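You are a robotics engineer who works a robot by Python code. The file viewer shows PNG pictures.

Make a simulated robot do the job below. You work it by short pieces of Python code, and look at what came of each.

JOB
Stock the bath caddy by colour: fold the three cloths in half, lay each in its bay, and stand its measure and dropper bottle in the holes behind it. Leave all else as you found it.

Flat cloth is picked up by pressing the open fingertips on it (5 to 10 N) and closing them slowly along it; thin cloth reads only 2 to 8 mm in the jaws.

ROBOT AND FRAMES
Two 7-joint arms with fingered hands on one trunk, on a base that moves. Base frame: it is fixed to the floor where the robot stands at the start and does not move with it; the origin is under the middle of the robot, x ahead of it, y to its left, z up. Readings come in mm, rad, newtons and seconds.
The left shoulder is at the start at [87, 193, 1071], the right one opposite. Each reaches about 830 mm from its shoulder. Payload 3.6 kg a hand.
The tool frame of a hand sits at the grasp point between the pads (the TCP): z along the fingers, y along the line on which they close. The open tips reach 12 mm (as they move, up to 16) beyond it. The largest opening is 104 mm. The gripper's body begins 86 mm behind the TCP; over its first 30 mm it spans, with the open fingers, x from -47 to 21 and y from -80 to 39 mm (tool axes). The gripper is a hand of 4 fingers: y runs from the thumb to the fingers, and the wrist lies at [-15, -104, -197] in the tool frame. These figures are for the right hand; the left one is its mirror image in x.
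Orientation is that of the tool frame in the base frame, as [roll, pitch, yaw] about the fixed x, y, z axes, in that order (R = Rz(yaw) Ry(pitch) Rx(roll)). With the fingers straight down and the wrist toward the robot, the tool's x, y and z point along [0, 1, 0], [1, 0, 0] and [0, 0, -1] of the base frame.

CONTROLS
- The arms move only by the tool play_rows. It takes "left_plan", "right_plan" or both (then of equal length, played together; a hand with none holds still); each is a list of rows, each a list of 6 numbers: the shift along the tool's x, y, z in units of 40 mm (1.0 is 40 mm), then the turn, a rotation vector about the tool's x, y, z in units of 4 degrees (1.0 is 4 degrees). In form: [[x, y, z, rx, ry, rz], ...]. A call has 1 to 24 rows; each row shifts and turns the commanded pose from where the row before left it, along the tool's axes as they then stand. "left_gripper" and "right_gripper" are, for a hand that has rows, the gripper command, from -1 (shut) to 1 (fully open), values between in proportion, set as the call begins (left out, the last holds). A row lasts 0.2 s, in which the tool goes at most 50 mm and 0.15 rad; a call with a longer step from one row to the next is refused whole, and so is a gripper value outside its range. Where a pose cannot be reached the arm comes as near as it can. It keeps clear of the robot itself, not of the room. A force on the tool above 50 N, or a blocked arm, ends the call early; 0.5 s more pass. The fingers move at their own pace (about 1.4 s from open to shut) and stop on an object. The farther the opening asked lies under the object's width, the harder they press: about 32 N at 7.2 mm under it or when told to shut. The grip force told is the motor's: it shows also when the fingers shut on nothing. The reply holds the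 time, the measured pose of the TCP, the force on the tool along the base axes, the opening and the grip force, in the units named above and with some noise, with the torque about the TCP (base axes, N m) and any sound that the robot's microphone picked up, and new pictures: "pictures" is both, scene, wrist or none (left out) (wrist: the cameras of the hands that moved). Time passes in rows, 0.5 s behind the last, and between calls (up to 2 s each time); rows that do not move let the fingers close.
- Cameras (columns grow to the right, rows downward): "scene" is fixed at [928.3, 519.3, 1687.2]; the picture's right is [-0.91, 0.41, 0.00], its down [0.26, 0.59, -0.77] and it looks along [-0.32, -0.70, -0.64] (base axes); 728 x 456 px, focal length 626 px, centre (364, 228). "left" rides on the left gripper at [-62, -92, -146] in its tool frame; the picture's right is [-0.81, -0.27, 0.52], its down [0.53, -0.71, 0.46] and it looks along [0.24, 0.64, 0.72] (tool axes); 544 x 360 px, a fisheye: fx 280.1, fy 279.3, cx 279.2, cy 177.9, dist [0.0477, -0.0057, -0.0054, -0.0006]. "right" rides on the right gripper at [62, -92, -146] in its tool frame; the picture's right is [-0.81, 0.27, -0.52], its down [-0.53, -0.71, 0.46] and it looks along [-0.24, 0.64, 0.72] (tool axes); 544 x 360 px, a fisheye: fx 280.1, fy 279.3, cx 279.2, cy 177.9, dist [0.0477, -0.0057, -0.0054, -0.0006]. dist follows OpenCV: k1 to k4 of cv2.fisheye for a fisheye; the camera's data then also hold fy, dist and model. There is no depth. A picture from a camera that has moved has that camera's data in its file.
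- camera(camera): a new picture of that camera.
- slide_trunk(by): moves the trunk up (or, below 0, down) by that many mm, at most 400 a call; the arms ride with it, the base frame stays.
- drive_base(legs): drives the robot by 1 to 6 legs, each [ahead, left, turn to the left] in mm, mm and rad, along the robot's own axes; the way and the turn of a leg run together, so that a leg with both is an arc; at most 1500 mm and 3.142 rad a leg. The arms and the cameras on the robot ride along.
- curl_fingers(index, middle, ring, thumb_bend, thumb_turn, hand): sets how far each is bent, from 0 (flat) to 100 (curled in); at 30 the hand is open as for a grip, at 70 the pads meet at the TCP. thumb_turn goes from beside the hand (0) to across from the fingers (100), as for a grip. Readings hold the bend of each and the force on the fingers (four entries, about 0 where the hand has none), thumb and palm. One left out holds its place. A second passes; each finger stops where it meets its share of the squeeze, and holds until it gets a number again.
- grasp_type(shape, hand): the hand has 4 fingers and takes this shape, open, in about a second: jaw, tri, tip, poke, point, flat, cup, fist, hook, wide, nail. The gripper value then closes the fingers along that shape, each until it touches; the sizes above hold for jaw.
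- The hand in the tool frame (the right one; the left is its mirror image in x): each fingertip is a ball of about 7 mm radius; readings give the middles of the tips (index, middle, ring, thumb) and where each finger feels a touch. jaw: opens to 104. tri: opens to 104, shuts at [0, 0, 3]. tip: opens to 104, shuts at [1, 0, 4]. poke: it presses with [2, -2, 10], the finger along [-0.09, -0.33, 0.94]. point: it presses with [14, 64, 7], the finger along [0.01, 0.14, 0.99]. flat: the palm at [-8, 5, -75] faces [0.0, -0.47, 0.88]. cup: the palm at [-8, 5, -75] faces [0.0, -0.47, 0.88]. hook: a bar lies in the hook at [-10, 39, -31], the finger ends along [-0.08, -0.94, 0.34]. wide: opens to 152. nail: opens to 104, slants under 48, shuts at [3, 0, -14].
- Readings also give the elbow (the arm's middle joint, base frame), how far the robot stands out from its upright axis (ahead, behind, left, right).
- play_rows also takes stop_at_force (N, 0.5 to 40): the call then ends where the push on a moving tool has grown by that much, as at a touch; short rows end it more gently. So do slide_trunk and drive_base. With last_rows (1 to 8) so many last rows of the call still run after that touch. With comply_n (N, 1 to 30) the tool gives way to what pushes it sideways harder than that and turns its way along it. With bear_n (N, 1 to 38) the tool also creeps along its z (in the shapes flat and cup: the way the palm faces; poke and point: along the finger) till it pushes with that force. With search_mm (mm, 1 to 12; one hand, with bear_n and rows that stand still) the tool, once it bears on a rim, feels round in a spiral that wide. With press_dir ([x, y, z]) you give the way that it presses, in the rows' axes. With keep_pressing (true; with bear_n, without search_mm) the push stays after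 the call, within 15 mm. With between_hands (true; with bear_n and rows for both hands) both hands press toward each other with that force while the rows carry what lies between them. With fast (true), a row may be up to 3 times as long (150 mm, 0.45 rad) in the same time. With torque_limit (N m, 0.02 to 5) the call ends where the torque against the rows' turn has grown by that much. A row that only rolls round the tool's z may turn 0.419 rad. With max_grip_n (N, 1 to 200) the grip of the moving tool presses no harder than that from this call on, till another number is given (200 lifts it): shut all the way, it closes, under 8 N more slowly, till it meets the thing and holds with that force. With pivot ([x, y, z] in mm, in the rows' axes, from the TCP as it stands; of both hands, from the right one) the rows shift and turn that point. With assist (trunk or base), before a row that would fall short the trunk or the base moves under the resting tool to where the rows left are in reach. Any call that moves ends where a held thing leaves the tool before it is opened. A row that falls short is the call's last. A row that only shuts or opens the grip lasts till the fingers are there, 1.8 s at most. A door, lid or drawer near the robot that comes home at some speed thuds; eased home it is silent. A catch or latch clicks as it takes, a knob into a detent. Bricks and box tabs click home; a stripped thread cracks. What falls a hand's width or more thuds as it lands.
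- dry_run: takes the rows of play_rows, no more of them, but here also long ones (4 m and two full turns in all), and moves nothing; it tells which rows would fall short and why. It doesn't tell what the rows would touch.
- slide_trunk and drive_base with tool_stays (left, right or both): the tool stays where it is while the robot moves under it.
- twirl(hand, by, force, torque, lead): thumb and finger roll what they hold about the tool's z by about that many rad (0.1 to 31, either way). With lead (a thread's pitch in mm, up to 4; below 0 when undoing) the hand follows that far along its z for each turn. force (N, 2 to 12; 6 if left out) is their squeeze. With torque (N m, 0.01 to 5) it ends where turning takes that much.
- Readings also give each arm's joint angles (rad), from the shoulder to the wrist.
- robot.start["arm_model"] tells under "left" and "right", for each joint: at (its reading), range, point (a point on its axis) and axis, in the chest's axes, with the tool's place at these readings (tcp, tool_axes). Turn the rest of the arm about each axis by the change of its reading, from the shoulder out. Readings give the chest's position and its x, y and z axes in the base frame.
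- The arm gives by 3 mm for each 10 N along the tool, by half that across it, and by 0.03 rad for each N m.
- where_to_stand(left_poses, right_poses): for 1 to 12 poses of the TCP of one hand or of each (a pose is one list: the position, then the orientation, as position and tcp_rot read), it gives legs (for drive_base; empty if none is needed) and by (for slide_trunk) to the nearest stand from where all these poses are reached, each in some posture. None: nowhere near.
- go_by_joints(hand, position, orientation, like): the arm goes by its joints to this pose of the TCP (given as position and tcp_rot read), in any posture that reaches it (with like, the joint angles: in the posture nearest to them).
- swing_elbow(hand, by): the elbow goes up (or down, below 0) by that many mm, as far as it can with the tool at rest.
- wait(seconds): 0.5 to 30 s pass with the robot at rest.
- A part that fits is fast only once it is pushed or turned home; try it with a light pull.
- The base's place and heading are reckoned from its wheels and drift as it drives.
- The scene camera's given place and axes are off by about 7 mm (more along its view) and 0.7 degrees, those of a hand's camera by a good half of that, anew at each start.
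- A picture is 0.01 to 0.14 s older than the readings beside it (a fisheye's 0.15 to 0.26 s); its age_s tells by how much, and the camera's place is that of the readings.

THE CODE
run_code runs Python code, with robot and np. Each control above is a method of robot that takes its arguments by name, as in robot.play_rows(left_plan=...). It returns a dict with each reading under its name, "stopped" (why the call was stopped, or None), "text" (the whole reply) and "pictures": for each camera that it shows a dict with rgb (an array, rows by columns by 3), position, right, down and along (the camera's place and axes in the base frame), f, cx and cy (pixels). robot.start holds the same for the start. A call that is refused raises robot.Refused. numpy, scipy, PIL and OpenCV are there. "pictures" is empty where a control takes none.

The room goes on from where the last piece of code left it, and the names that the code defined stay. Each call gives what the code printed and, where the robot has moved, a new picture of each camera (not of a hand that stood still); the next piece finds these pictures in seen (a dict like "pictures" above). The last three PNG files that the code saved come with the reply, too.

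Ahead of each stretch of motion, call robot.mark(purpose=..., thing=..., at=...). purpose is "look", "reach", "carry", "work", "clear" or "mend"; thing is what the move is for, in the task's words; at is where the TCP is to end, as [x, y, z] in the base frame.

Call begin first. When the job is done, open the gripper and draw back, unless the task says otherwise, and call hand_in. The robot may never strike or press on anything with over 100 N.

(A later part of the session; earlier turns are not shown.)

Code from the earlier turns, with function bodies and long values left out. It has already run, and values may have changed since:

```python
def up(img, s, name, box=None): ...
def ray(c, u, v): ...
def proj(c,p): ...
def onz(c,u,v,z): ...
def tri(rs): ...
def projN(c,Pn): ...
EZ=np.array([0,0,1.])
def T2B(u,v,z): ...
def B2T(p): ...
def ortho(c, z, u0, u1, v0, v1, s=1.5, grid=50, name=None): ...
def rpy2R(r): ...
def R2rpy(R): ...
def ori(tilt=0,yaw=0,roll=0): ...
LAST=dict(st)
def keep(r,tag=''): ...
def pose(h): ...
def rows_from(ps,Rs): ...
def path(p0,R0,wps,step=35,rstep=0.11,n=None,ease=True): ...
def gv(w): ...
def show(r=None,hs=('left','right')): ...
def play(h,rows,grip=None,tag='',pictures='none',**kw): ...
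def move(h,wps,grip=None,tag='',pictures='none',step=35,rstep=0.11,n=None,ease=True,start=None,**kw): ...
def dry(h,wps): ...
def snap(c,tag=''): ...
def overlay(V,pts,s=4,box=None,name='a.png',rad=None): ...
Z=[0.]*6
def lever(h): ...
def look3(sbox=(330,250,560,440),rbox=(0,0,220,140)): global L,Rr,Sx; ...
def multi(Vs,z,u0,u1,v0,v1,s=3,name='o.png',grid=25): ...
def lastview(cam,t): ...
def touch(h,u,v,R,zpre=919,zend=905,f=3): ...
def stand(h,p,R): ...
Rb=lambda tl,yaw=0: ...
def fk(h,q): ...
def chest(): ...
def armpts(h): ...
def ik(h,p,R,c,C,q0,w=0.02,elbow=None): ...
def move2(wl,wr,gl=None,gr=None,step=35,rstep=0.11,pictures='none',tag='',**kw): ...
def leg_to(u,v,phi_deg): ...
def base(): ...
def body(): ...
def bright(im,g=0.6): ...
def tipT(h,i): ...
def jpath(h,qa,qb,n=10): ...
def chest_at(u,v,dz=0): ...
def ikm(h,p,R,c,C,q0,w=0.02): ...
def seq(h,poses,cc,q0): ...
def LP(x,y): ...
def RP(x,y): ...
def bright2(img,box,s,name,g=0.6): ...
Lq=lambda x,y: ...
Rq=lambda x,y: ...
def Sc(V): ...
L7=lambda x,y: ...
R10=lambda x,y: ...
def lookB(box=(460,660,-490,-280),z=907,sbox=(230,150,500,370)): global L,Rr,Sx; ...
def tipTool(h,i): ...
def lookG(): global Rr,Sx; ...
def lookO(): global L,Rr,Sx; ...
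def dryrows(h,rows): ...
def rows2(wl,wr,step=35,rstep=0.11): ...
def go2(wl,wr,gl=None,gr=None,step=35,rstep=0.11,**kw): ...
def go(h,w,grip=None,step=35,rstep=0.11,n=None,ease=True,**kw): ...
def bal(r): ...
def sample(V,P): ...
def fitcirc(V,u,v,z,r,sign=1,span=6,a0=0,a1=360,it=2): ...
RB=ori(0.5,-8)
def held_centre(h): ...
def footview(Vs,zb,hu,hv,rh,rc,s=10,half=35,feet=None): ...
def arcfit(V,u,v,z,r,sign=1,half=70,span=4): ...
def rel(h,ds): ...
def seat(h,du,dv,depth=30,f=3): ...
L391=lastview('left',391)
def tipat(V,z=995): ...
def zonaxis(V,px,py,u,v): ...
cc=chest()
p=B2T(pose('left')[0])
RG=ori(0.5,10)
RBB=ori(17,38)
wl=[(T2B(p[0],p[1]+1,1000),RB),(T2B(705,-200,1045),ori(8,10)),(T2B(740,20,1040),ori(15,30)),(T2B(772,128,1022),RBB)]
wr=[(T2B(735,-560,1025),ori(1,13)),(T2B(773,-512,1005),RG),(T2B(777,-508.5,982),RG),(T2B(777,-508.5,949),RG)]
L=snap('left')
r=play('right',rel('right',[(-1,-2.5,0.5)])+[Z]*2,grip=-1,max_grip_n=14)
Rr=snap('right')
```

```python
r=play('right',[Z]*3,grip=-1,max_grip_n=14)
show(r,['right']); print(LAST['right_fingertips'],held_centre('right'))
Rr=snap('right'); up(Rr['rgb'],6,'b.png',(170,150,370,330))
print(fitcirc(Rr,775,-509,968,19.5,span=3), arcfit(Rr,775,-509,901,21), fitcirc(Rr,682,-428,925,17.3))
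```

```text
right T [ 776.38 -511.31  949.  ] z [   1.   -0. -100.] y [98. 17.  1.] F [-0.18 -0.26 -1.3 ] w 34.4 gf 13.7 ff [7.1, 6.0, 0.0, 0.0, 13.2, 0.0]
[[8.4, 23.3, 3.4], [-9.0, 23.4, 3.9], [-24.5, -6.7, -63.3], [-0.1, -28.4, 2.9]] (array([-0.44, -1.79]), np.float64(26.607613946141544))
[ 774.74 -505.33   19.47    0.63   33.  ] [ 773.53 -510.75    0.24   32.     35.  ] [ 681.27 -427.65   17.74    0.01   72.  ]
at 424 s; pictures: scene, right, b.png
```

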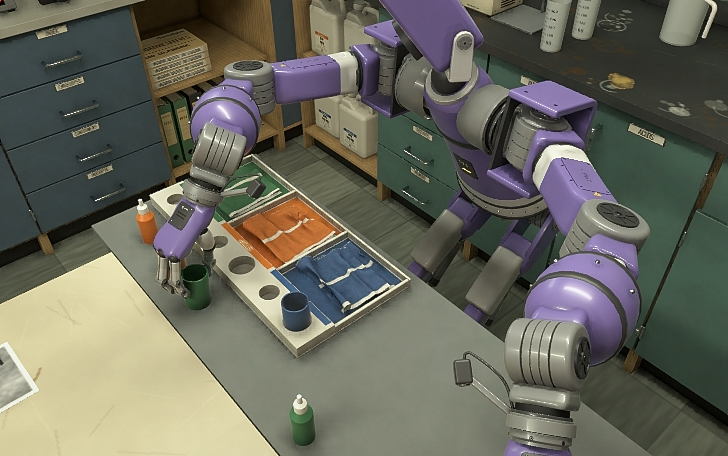

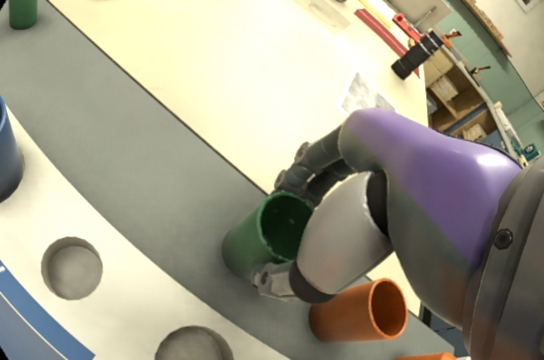

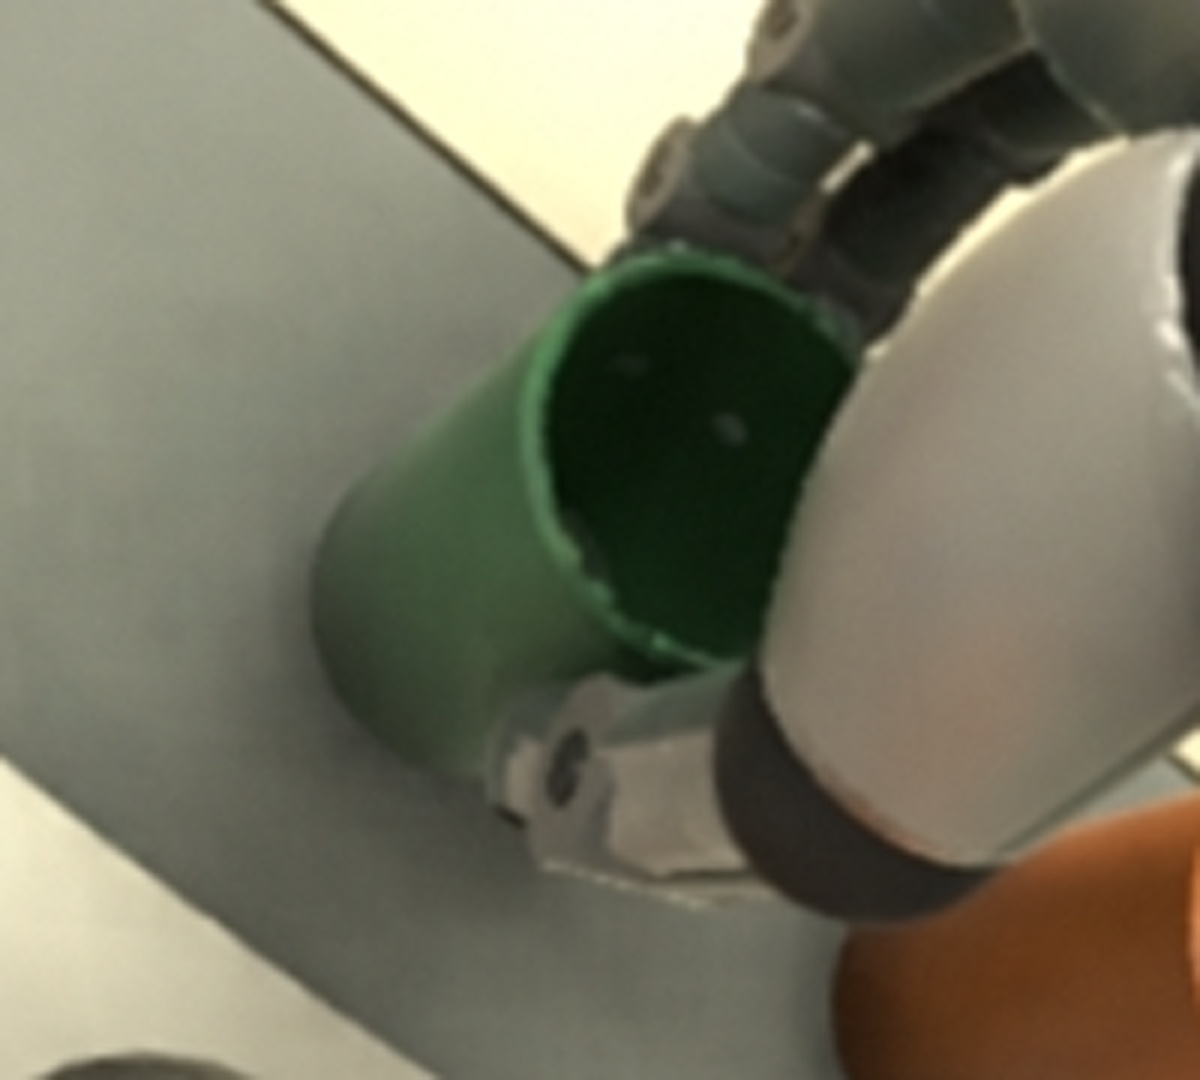

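```python
robot.mark(purpose='carry',thing='green measure',at=list(T2B(682.3,-682.6,953)))
RG2=ori(0.5,10,2)
r=go('right',[(T2B(775,-511,982),RG),(T2B(722,-560,1006),RG2),(T2B(686,-668,997),RG2),(T2B(682.3,-684,980),RG2)],step=24)
show(r,['right']); print(LAST['right_fingertips'],held_centre('right'))
Rr=snap('right'); Sx=snap('scene'); up(Rr['rgb'],6,'b.png',(170,150,370,330)); up(Sx['rgb'],10,'c.png',(130,150,260,270))
p=B2T(pose('right')[0]); zb=p[2]-48
print('rim',fitcirc(Rr,p[0]-2,p[1]+3,p[2]+19,19.5,span=3),'os',fitcirc(Rr,681,-595,925,17.3))
fr=arcfit(Rr,p[0]-3,p[1]+2,zb,21); print(fr)
footview([Rr],zb,680,-682,23.3,21,feet=[fr[:2]])
```

```text
right T [ 683.54 -684.82  980.5 ] z [  -0.    4. -100.] y [99. 17.  0.] F [-0.39  0.43  0.3 ] w 35.3 gf 13.7 ff [7.2, 6.2, 0.1, 0.0, 12.8, 0.1]
[[8.4, 23.3, 3.4], [-9.4, 22.1, 2.6], [-25.6, -3.9, -66.1], [0.6, -28.3, 3.0]] (array([ 1.16, -2.  ]), np.float64(26.3102095469395))
rim [ 682.35 -682.74   19.59    0.84   20.  ] os [ 681.39 -596.13   17.41    0.01   72.  ]
[ 679.72 -682.66    0.33   22.     35.  ]
hole [ 680.84 -683.11   23.78    0.25   39.  ]
at 427 s; pictures: scene, right, b.png, c.png, o.png
```

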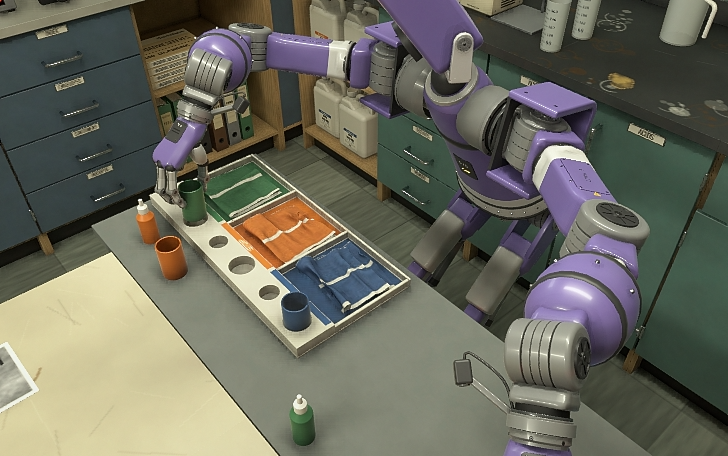

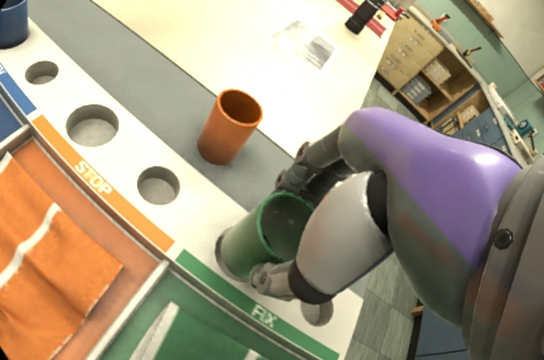

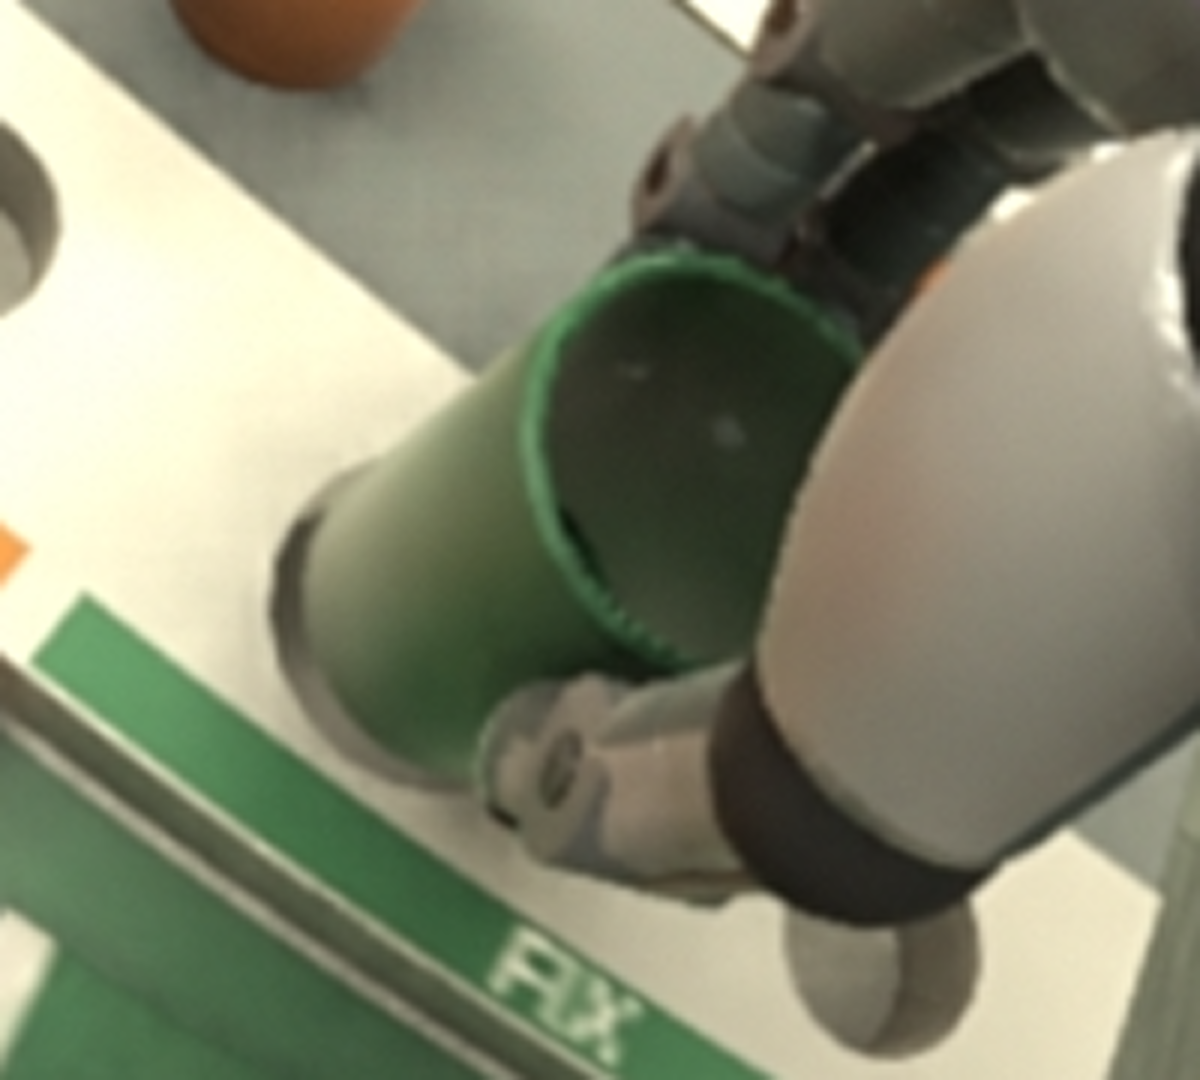

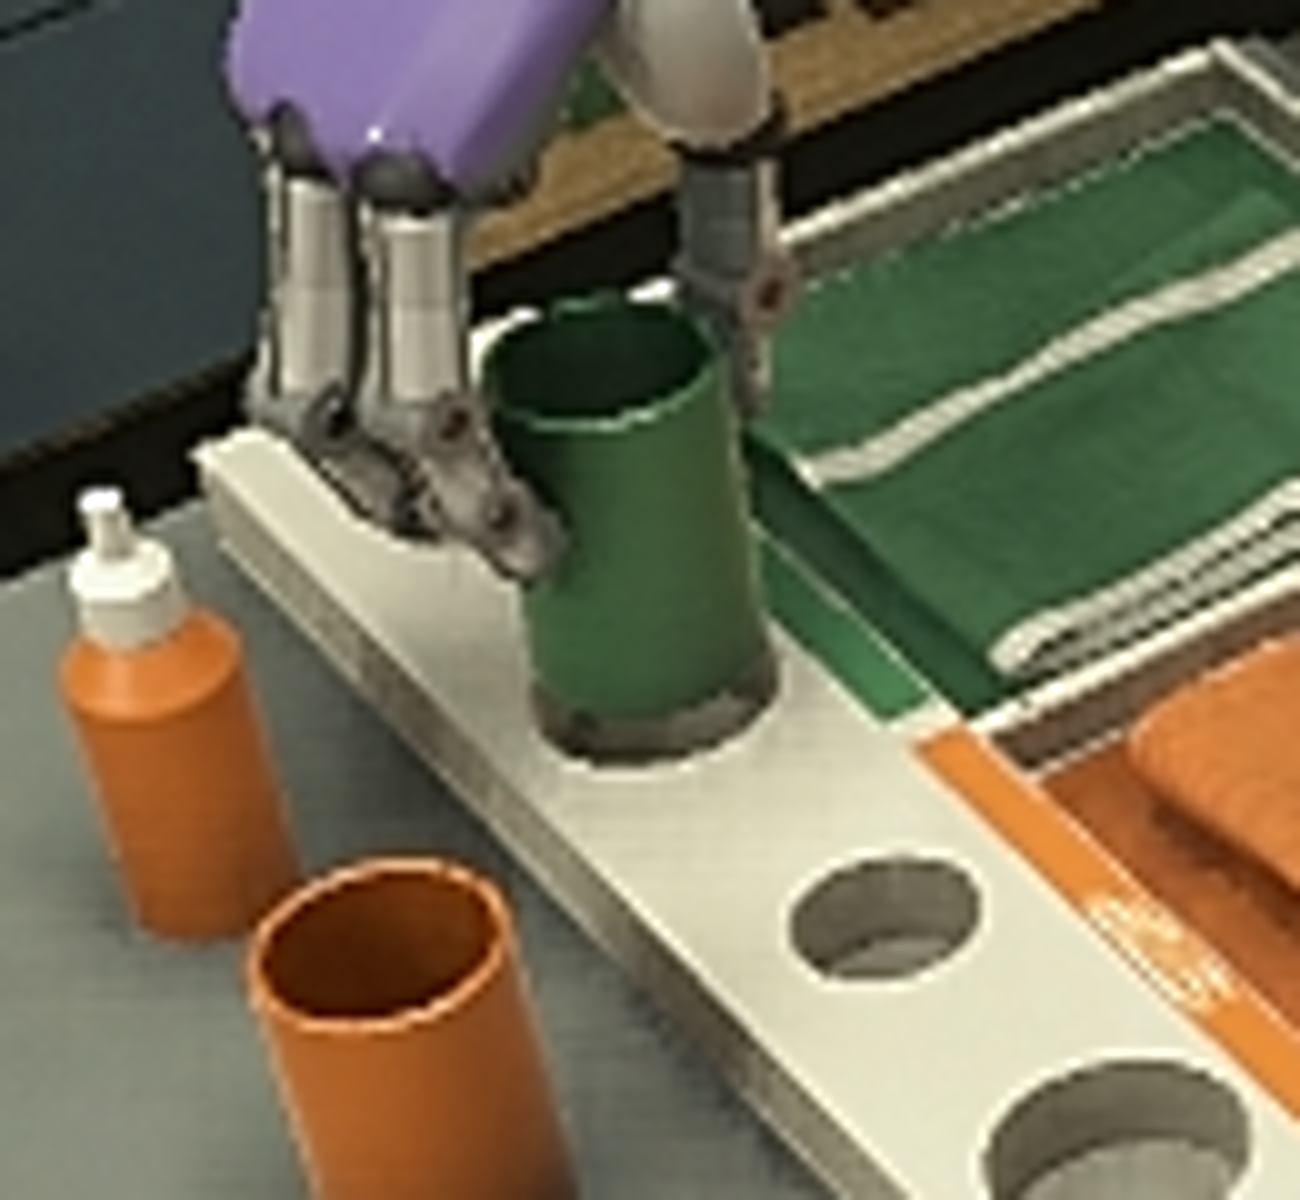

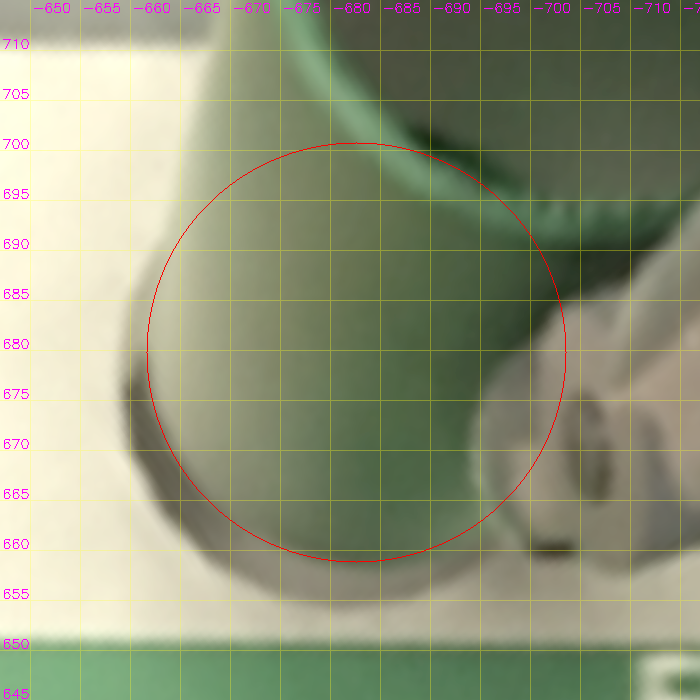

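```python
oc=fitcirc(Rr,767,-602,968,19.5,span=3); print('orange cup',oc,arcfit(Rr,767,-602,901,21),'ob',fitcirc(Rr,682,-515,925,23.3))
r=seat('right',0.6,0,depth=31)
print(LAST['right_fingertips'])
Rr=snap('right'); Sx=snap('scene'); up(Rr['rgb'],6,'b.png',(170,150,370,330)); up(Sx['rgb'],10,'c.png',(130,150,260,270))
```

```text
orange cup [ 767.89 -604.09   19.59    0.18   71.  ] [ 769.23 -603.98    0.1    35.     35.  ] ob [ 682.   -515.59   23.28    0.04   72.  ]
STOPPED: stopped in row 8 (right hand): the force on the tool changed by as much as was asked; the commanded pose now lies on the row's line, as far along as the tool got
right T [ 682.89 -682.12  952.5 ] z [  -0.    4. -100.] y [99. 17.  0.] F [ 0.15 -0.88  2.1 ] w 35.6 gf 14.1 ff [7.3, 6.4, 0.0, 0.0, 13.1, 0.0]
[[8.4, 23.3, 3.4], [-9.4, 22.1, 2.6], [-25.6, -3.9, -66.1], [0.6, -28.3, 3.0]]
at 430 s; pictures: scene, right, b.png, c.png
```

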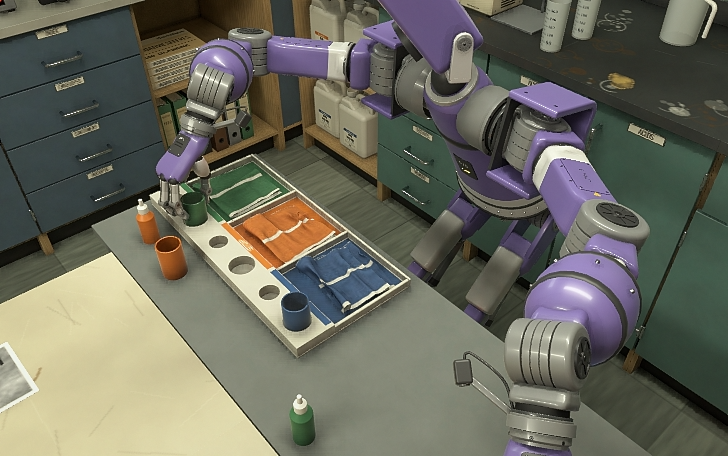

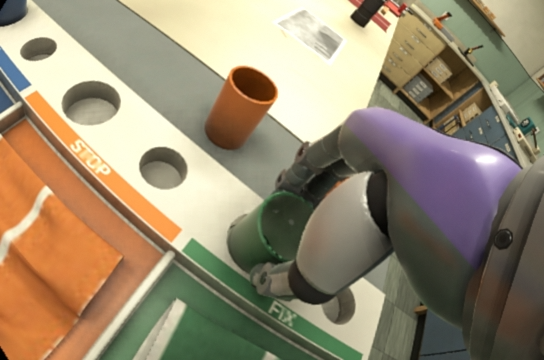

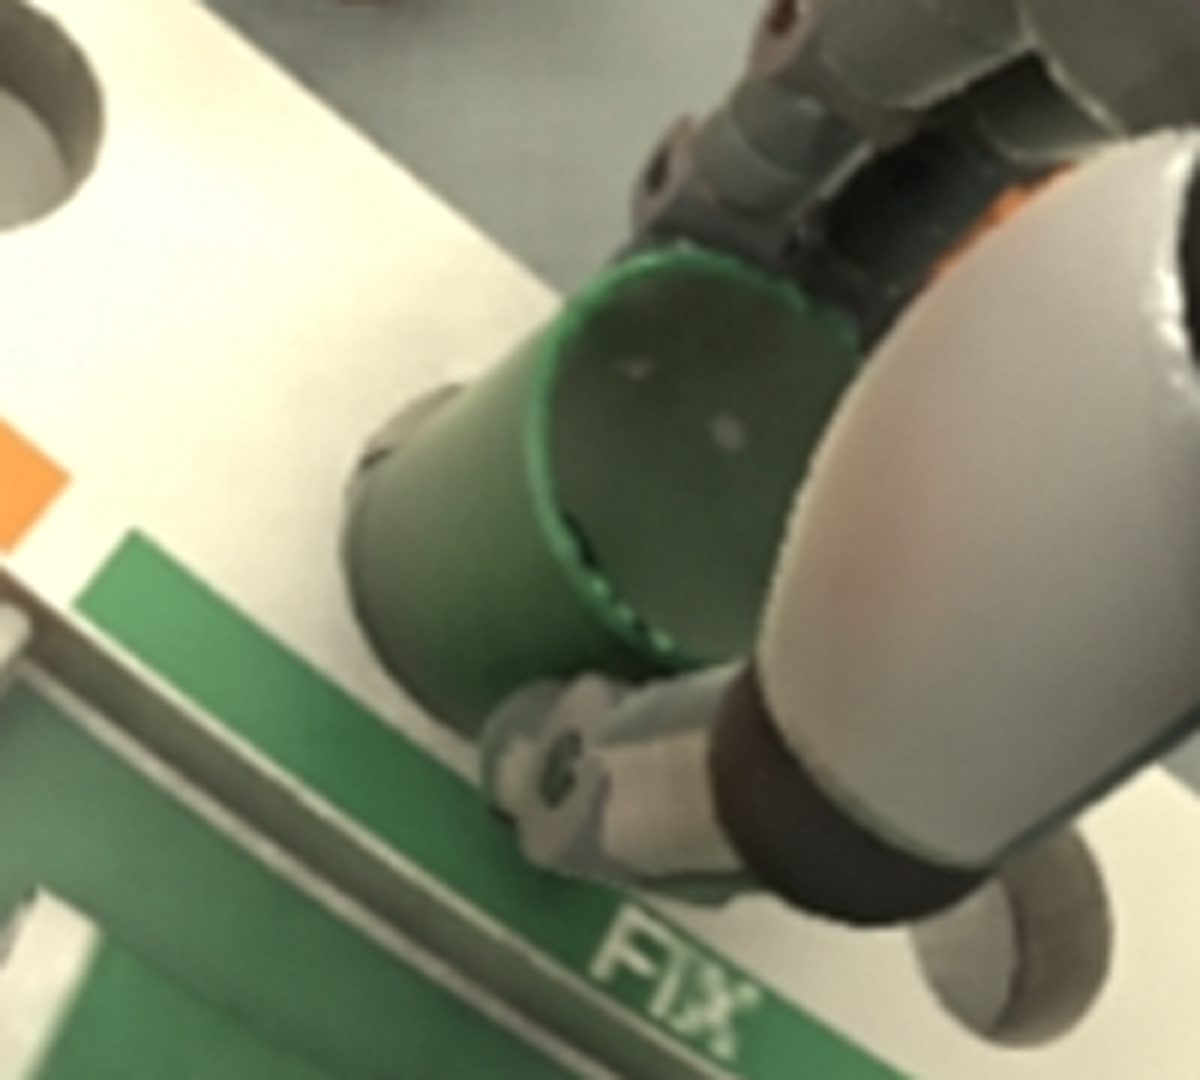

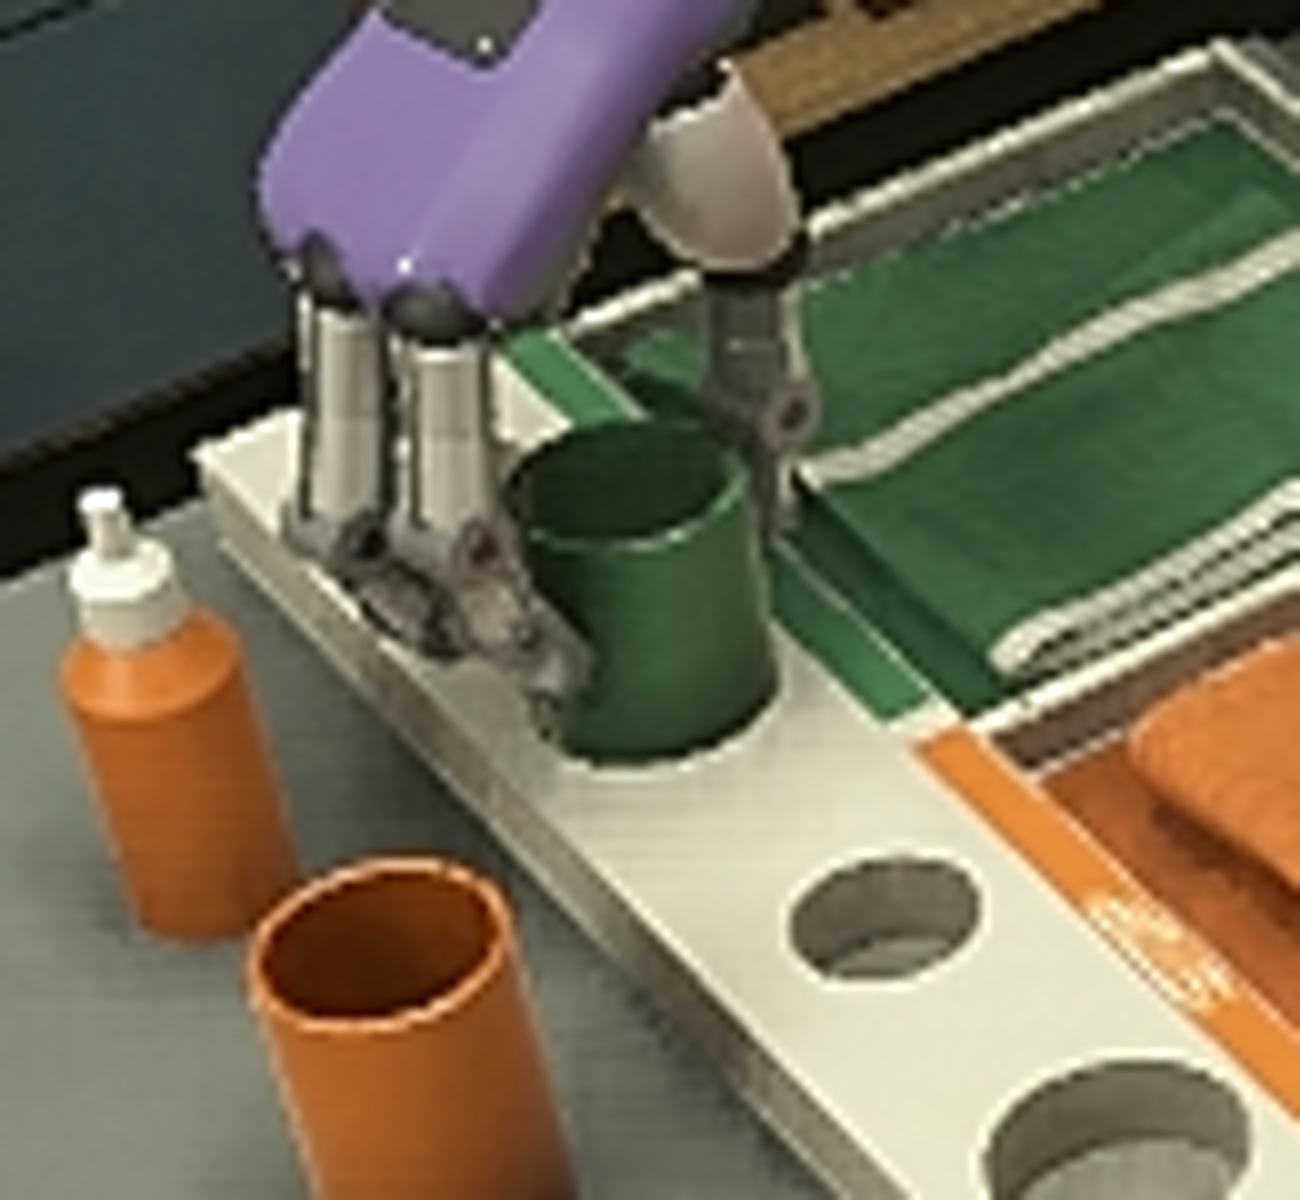

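```python
robot.mark(purpose='clear',thing='green measure',at=list(T2B(683,-682,1000)))
r=play('right',[Z],grip=gv(55),max_grip_n=200)
p=B2T(pose('right')[0])
robot.mark(purpose='reach',thing='orange measure and blue dropper bottle',at=list(T2B(771,-603,949)))
wr=[(T2B(p[0]-1,p[1],997),RG),(T2B(728,-630,1015),RG),(T2B(769,-604,995),RG),(T2B(771,-603,975),RG),(T2B(771,-603,949),RG)]
wl=[(T2B(786,141,1012),RBB),(T2B(788,142.5,985),RBB),(T2B(788,142.5,946),RBB)]
r=go2(wl,wr,gr=gv(60),step=22)
show(r); print(LAST['right_fingertips'],LAST['left_fingertips'])
L=snap('left'); Rr=snap('right'); Sx=snap('scene'); up(L['rgb'],6,'a.png',(190,150,390,330)); up(Rr['rgb'],6,'b.png',(170,150,370,330))
print('orange',fitcirc(Rr,768,-603,968,19.5,span=3), arcfit(Rr,768,-603,901,21), fitcirc(Rr,682,-515,925,23.3))
print('blue bottle',arcfit(L,787.5,142.3,901,15))
```

```text
left T [789.76 142.62 945.6 ] z [ 23.  18. -96.] y [75. 59. 29.] F [-0.93  0.38  0.9 ] w 55.3 gf 0.1 ff [0.0, 0.0, 0.0, 0.1, 0.0, 0.0]
right T [ 771.25 -603.07  950.5 ] z [   1.    0. -100.] y [98. 18.  1.] F [-0.28  0.81 -0.2 ] w 59.8 gf 0.1 ff [0.0, 0.0, 0.1, 0.0, 0.1, 0.0]
[[7.7, 37.4, 3.9], [-9.2, 36.9, 3.6], [-24.9, -6.6, -56.1], [0.3, -38.2, 2.3]] [[-8.3, 34.5, 4.1], [8.8, 35.0, 4.4], [24.7, -6.9, -55.0], [-0.1, -36.2, 2.5]]
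orange [ 764.84 -600.58   19.09    0.17   44.  ] [ 766.36 -602.      0.15   31.     35.  ] [ 680.25 -515.41   23.26    0.03   72.  ]
blue bottle [787.71 142.4    0.14  28.    35.  ]
at 434 s; pictures: scene, right, left, a.png, b.png
```

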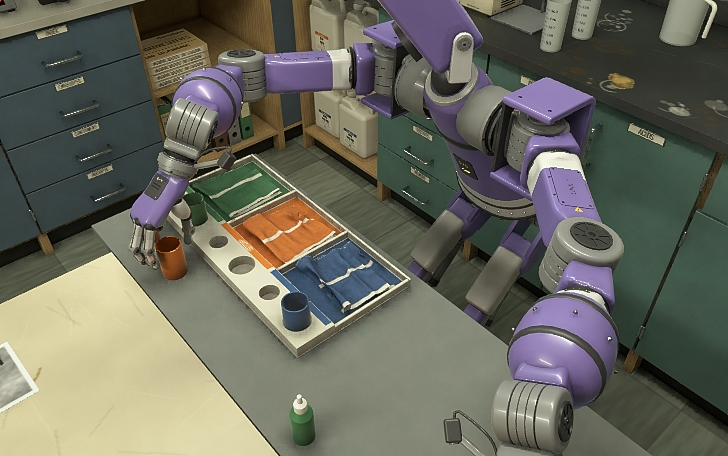

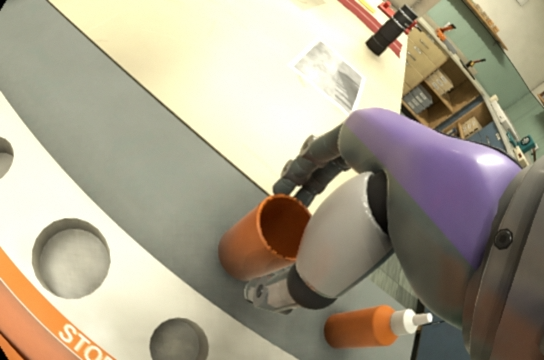

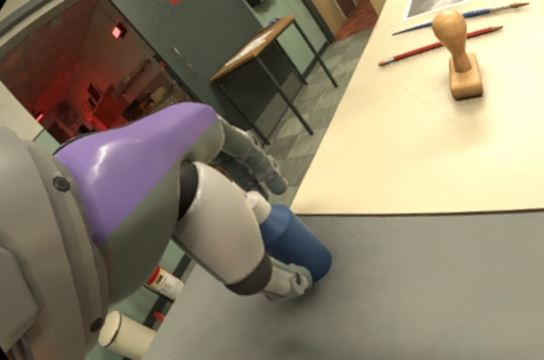

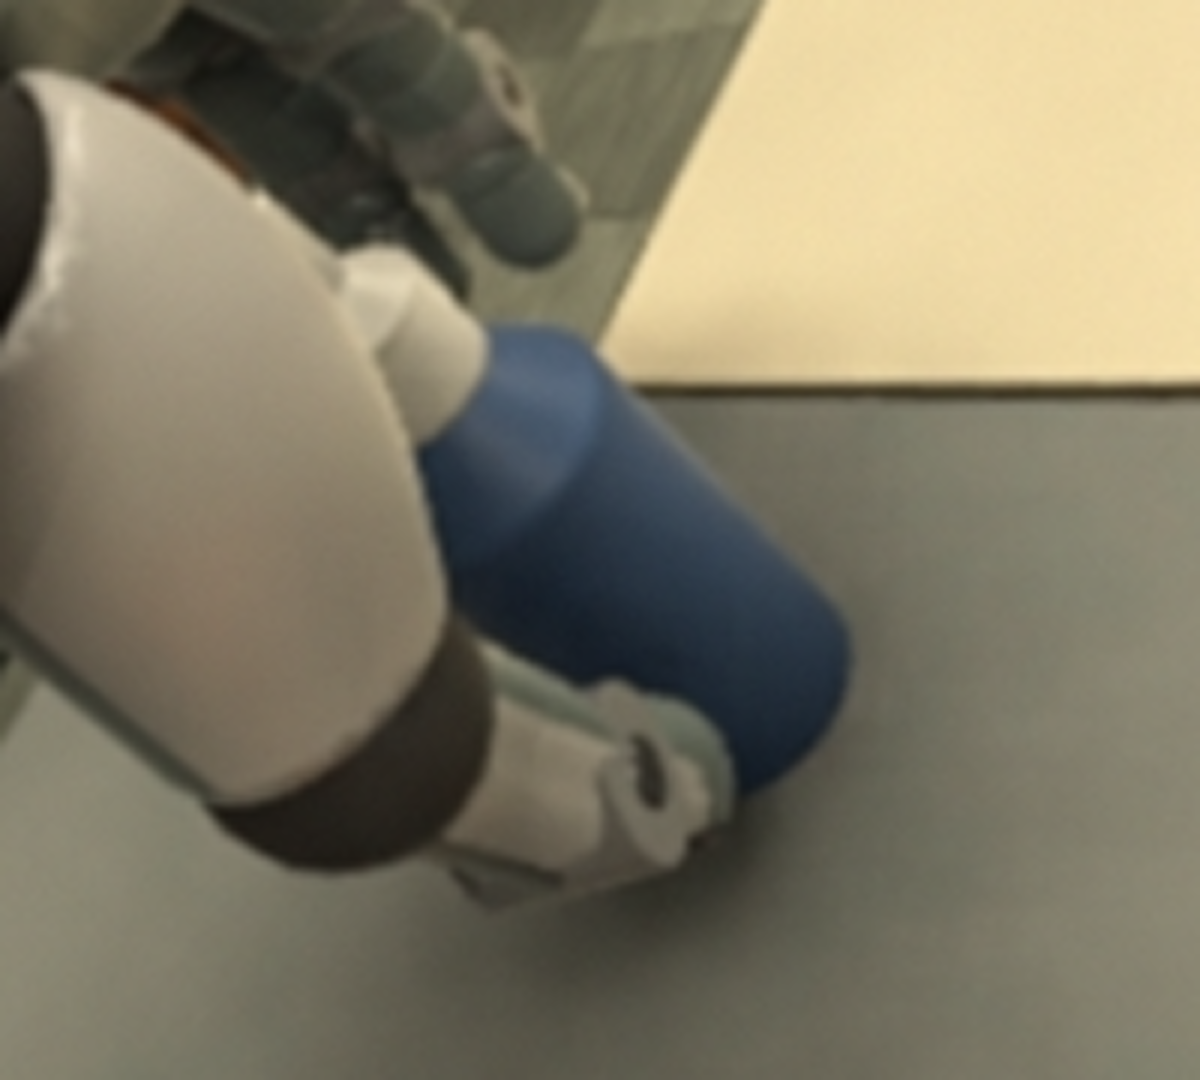

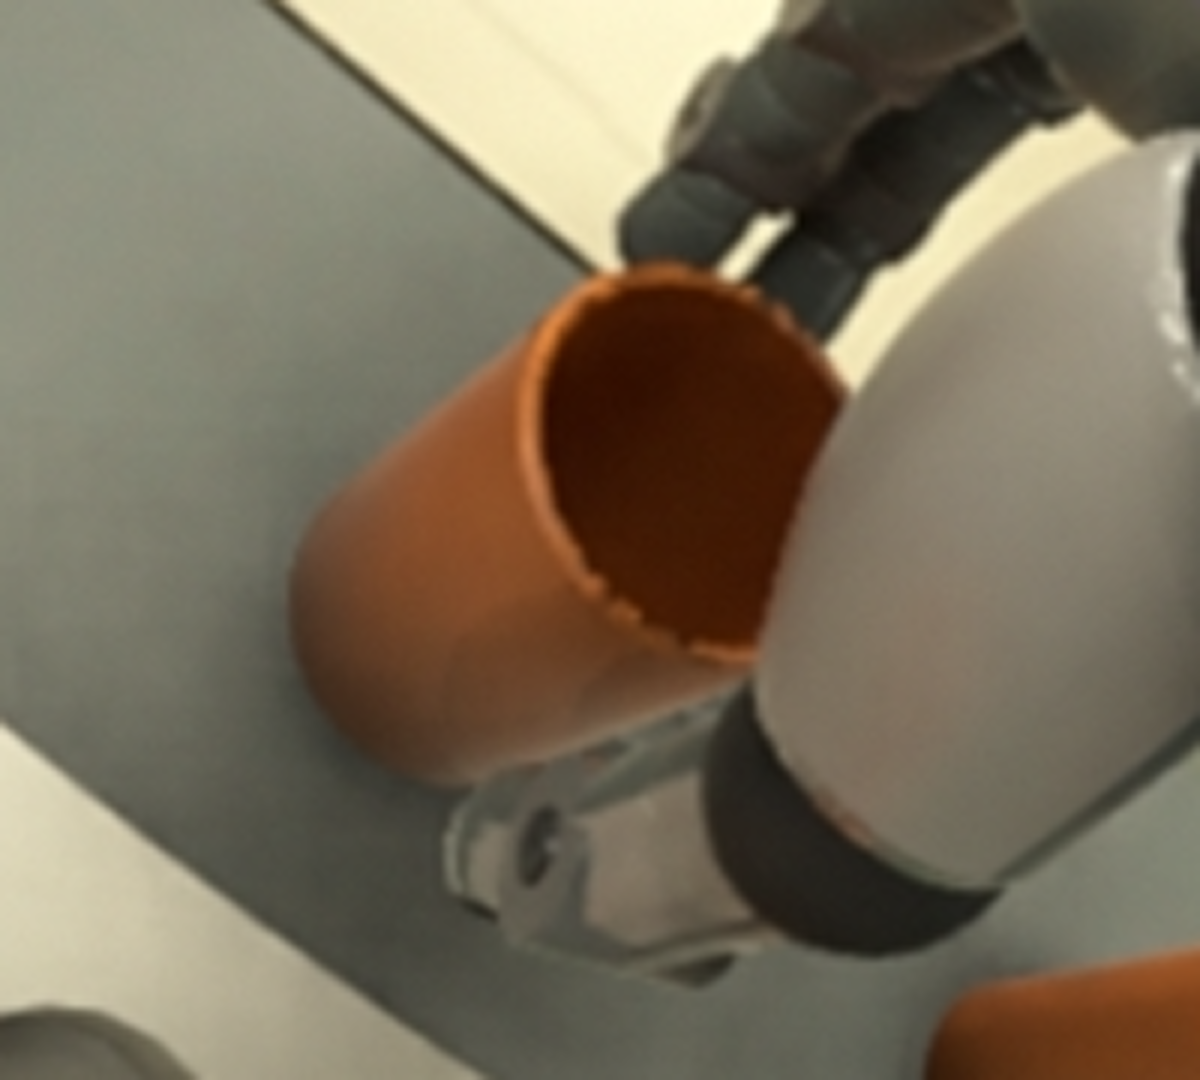

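```python
r=keep(robot.play_rows(left_plan=rel('left',[(-1.2,0,0)])+[Z]*5,right_plan=rel('right',[(-1.5,0,-1)])+[Z]*5,left_gripper=-1,right_gripper=-1,max_grip_n=14))
show(r); print(LAST['right_fingertips'],held_centre('right'),LAST['left_fingertips'],held_centre('left'))
L=snap('left'); Rr=snap('right'); Sx=snap('scene'); up(L['rgb'],6,'a.png',(190,150,390,330)); up(Rr['rgb'],6,'b.png',(170,150,370,330))
of=arcfit(Rr,767,-602,901,21); oh=fitcirc(Rr,682,-515,925,23.3)
print('orange',fitcirc(Rr,768,-603,968,19.5,span=3), of, oh)
print('blue bottle',arcfit(L,787.5,142.3,901,15))
```

```text
left T [789.46 144.06 946.4 ] z [ 23.  18. -96.] y [75. 59. 29.] F [-0.65 -0.43 -0.5 ] w 24.9 gf 9.9 ff [2.1, 1.4, 0.1, 0.0, 3.6, 0.0]
right T [ 769.85 -602.86  949.1 ] z [   1.    0. -100.] y [98. 18.  1.] F [-0.08 -1.33 -0.7 ] w 36.5 gf 14.0 ff [7.7, 5.7, 0.1, 0.0, 13.5, 0.1]
[[8.8, 24.2, 3.7], [-9.3, 24.3, 4.0], [-25.0, -6.8, -59.4], [0.2, -27.1, 3.0]] (array([-0.39, -0.63]), np.float64(26.475858926725063)) [[-9.7, 15.5, 4.6], [9.2, 15.8, 3.9], [25.3, -7.1, -55.6], [-0.5, -26.8, 3.4]] (array([ 0.07, -4.53]), np.float64(22.28179615806793))
orange [ 765.95 -602.93   20.41    0.13   44.  ] [ 767.38 -603.98    0.27   31.     35.  ] [ 681.48 -513.65   23.97    0.01   72.  ]
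blue bottle [788.24 142.88   0.06  35.    35.  ]
at 436 s; pictures: scene, right, left, a.png, b.png
```

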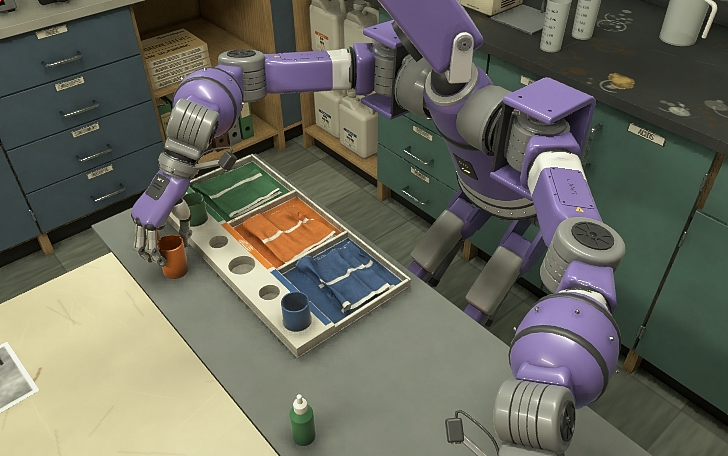

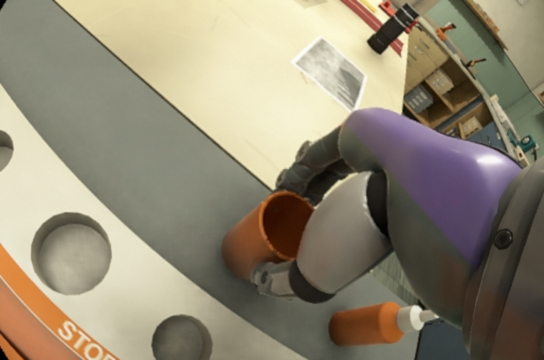

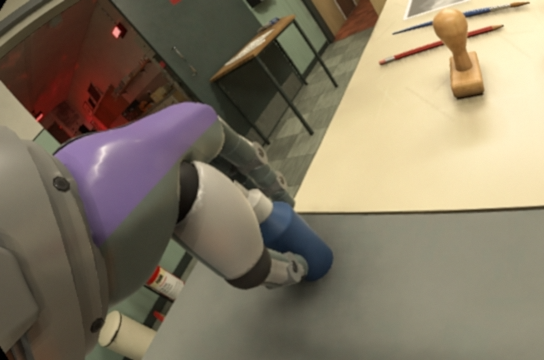

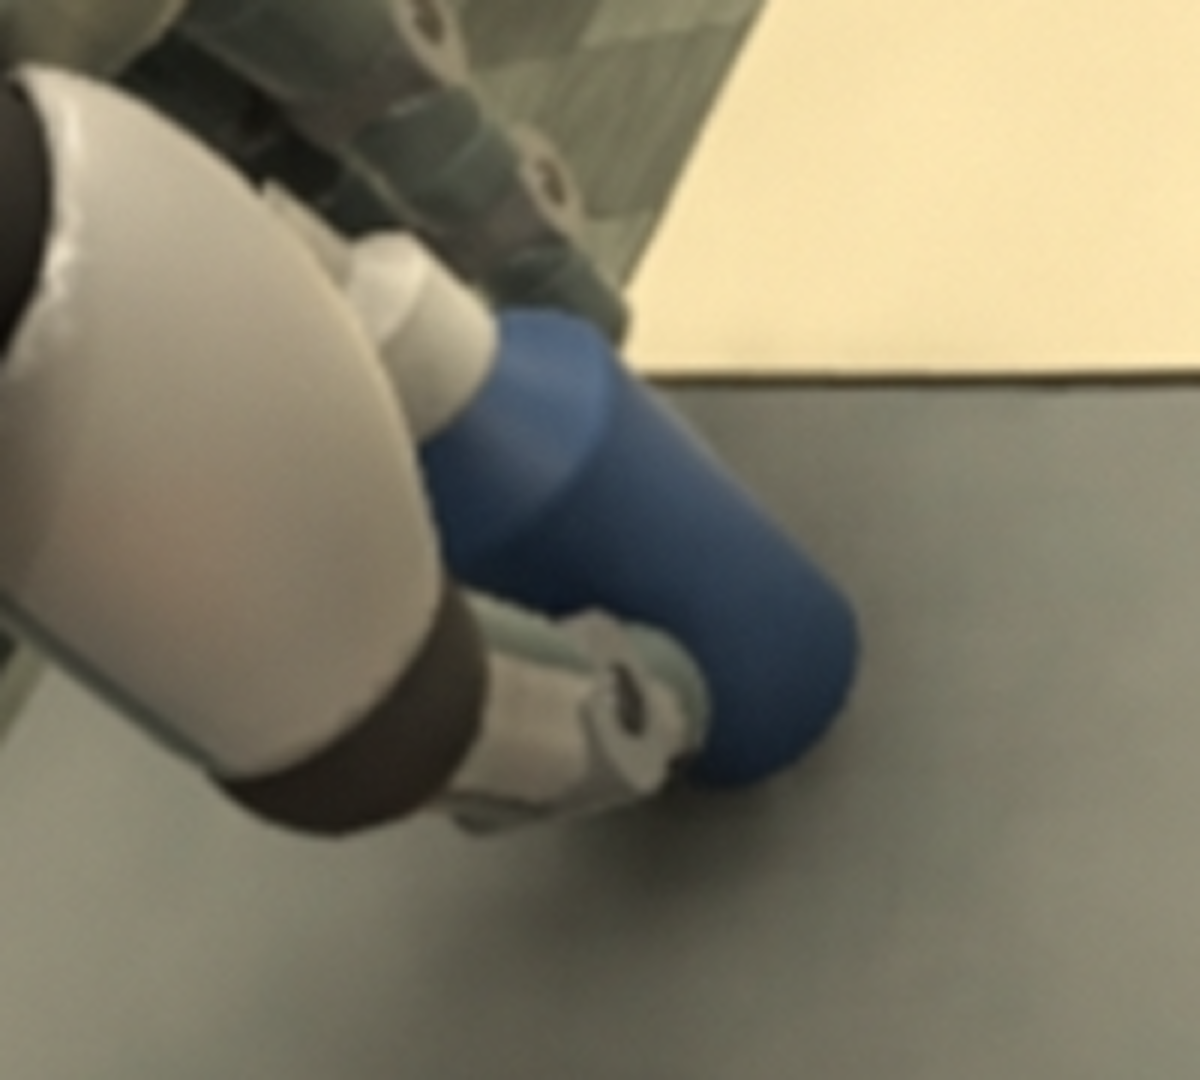

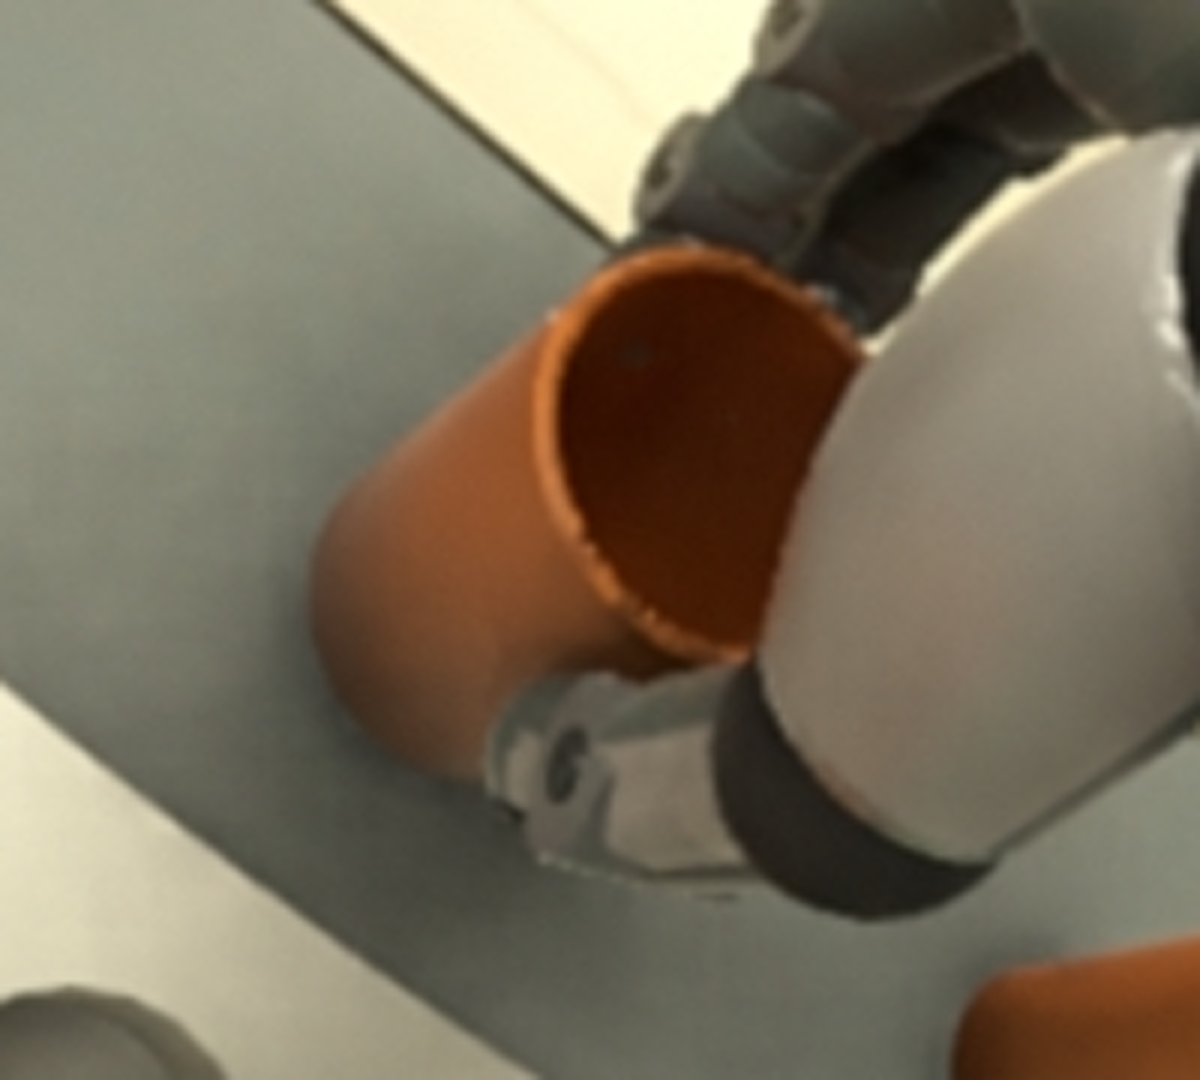

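```python
robot.mark(purpose='carry',thing='orange measure',at=list(T2B(684.4,-515.5,953)))
wr=[(T2B(769,-602,980),RG),(T2B(730,-562,1000),RG),(T2B(688,-519,994),RG),(T2B(684.4,-515.5,980),RG)]
wl=[(T2B(786,142,985),RBB),(T2B(745,60,1030),ori(17,30)),(T2B(705,-160,1040),ori(17,8))]
r=go2(wl,wr,step=30)
show(r); print(LAST['right_fingertips'],held_centre('right'),LAST['left_fingertips'],held_centre('left'))
L=snap('left'); Rr=snap('right'); Sx=snap('scene'); up(L['rgb'],2.5,'a.png'); up(Sx['rgb'],10,'c.png',(180,200,310,320))
p=B2T(pose('right')[0]); zb=p[2]-48
print('bs',fitcirc(Rr,682,-428,925,17.3))
fr=arcfit(Rr,p[0]-3,p[1]+1,zb,21); print(fr)
footview([Rr],zb,682,-515,23.3,21,feet=[fr[:2]])
```

```text
left T [ 701.84 -160.71 1040.9 ] z [ 28.   4. -96.] y [95. 13. 29.] F [ 0.48  0.9  -0.5 ] w 24.0 gf 9.8 ff [6.1, 3.4, 0.0, 0.0, 8.7, 0.1]
right T [ 683.58 -517.04  979.  ] z [   1.    0. -100.] y [98. 18.  1.] F [ 0.51 -0.05  0.2 ] w 36.5 gf 14.7 ff [7.7, 5.4, 0.1, 0.1, 13.5, 0.0]
[[8.8, 24.2, 3.7], [-8.2, 23.8, 3.1], [-24.9, -5.5, -65.5], [0.1, -27.0, 2.5]] (array([ 0.88, -0.79]), np.float64(26.217751969245754)) [[-9.7, 15.5, 4.6], [9.2, 15.8, 3.9], [25.0, -3.6, -65.1], [-0.3, -23.8, 2.8]] (array([ 0.05, -2.94]), np.float64(20.859578908835005))
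bs [ 681.57 -428.2    17.44    0.01   72.  ]
[ 680.41 -516.42    0.3    25.     35.  ]
hole [ 681.68 -515.24   24.1     0.19   41.  ]
at 439 s; pictures: scene, right, left, a.png, c.png, o.png
```

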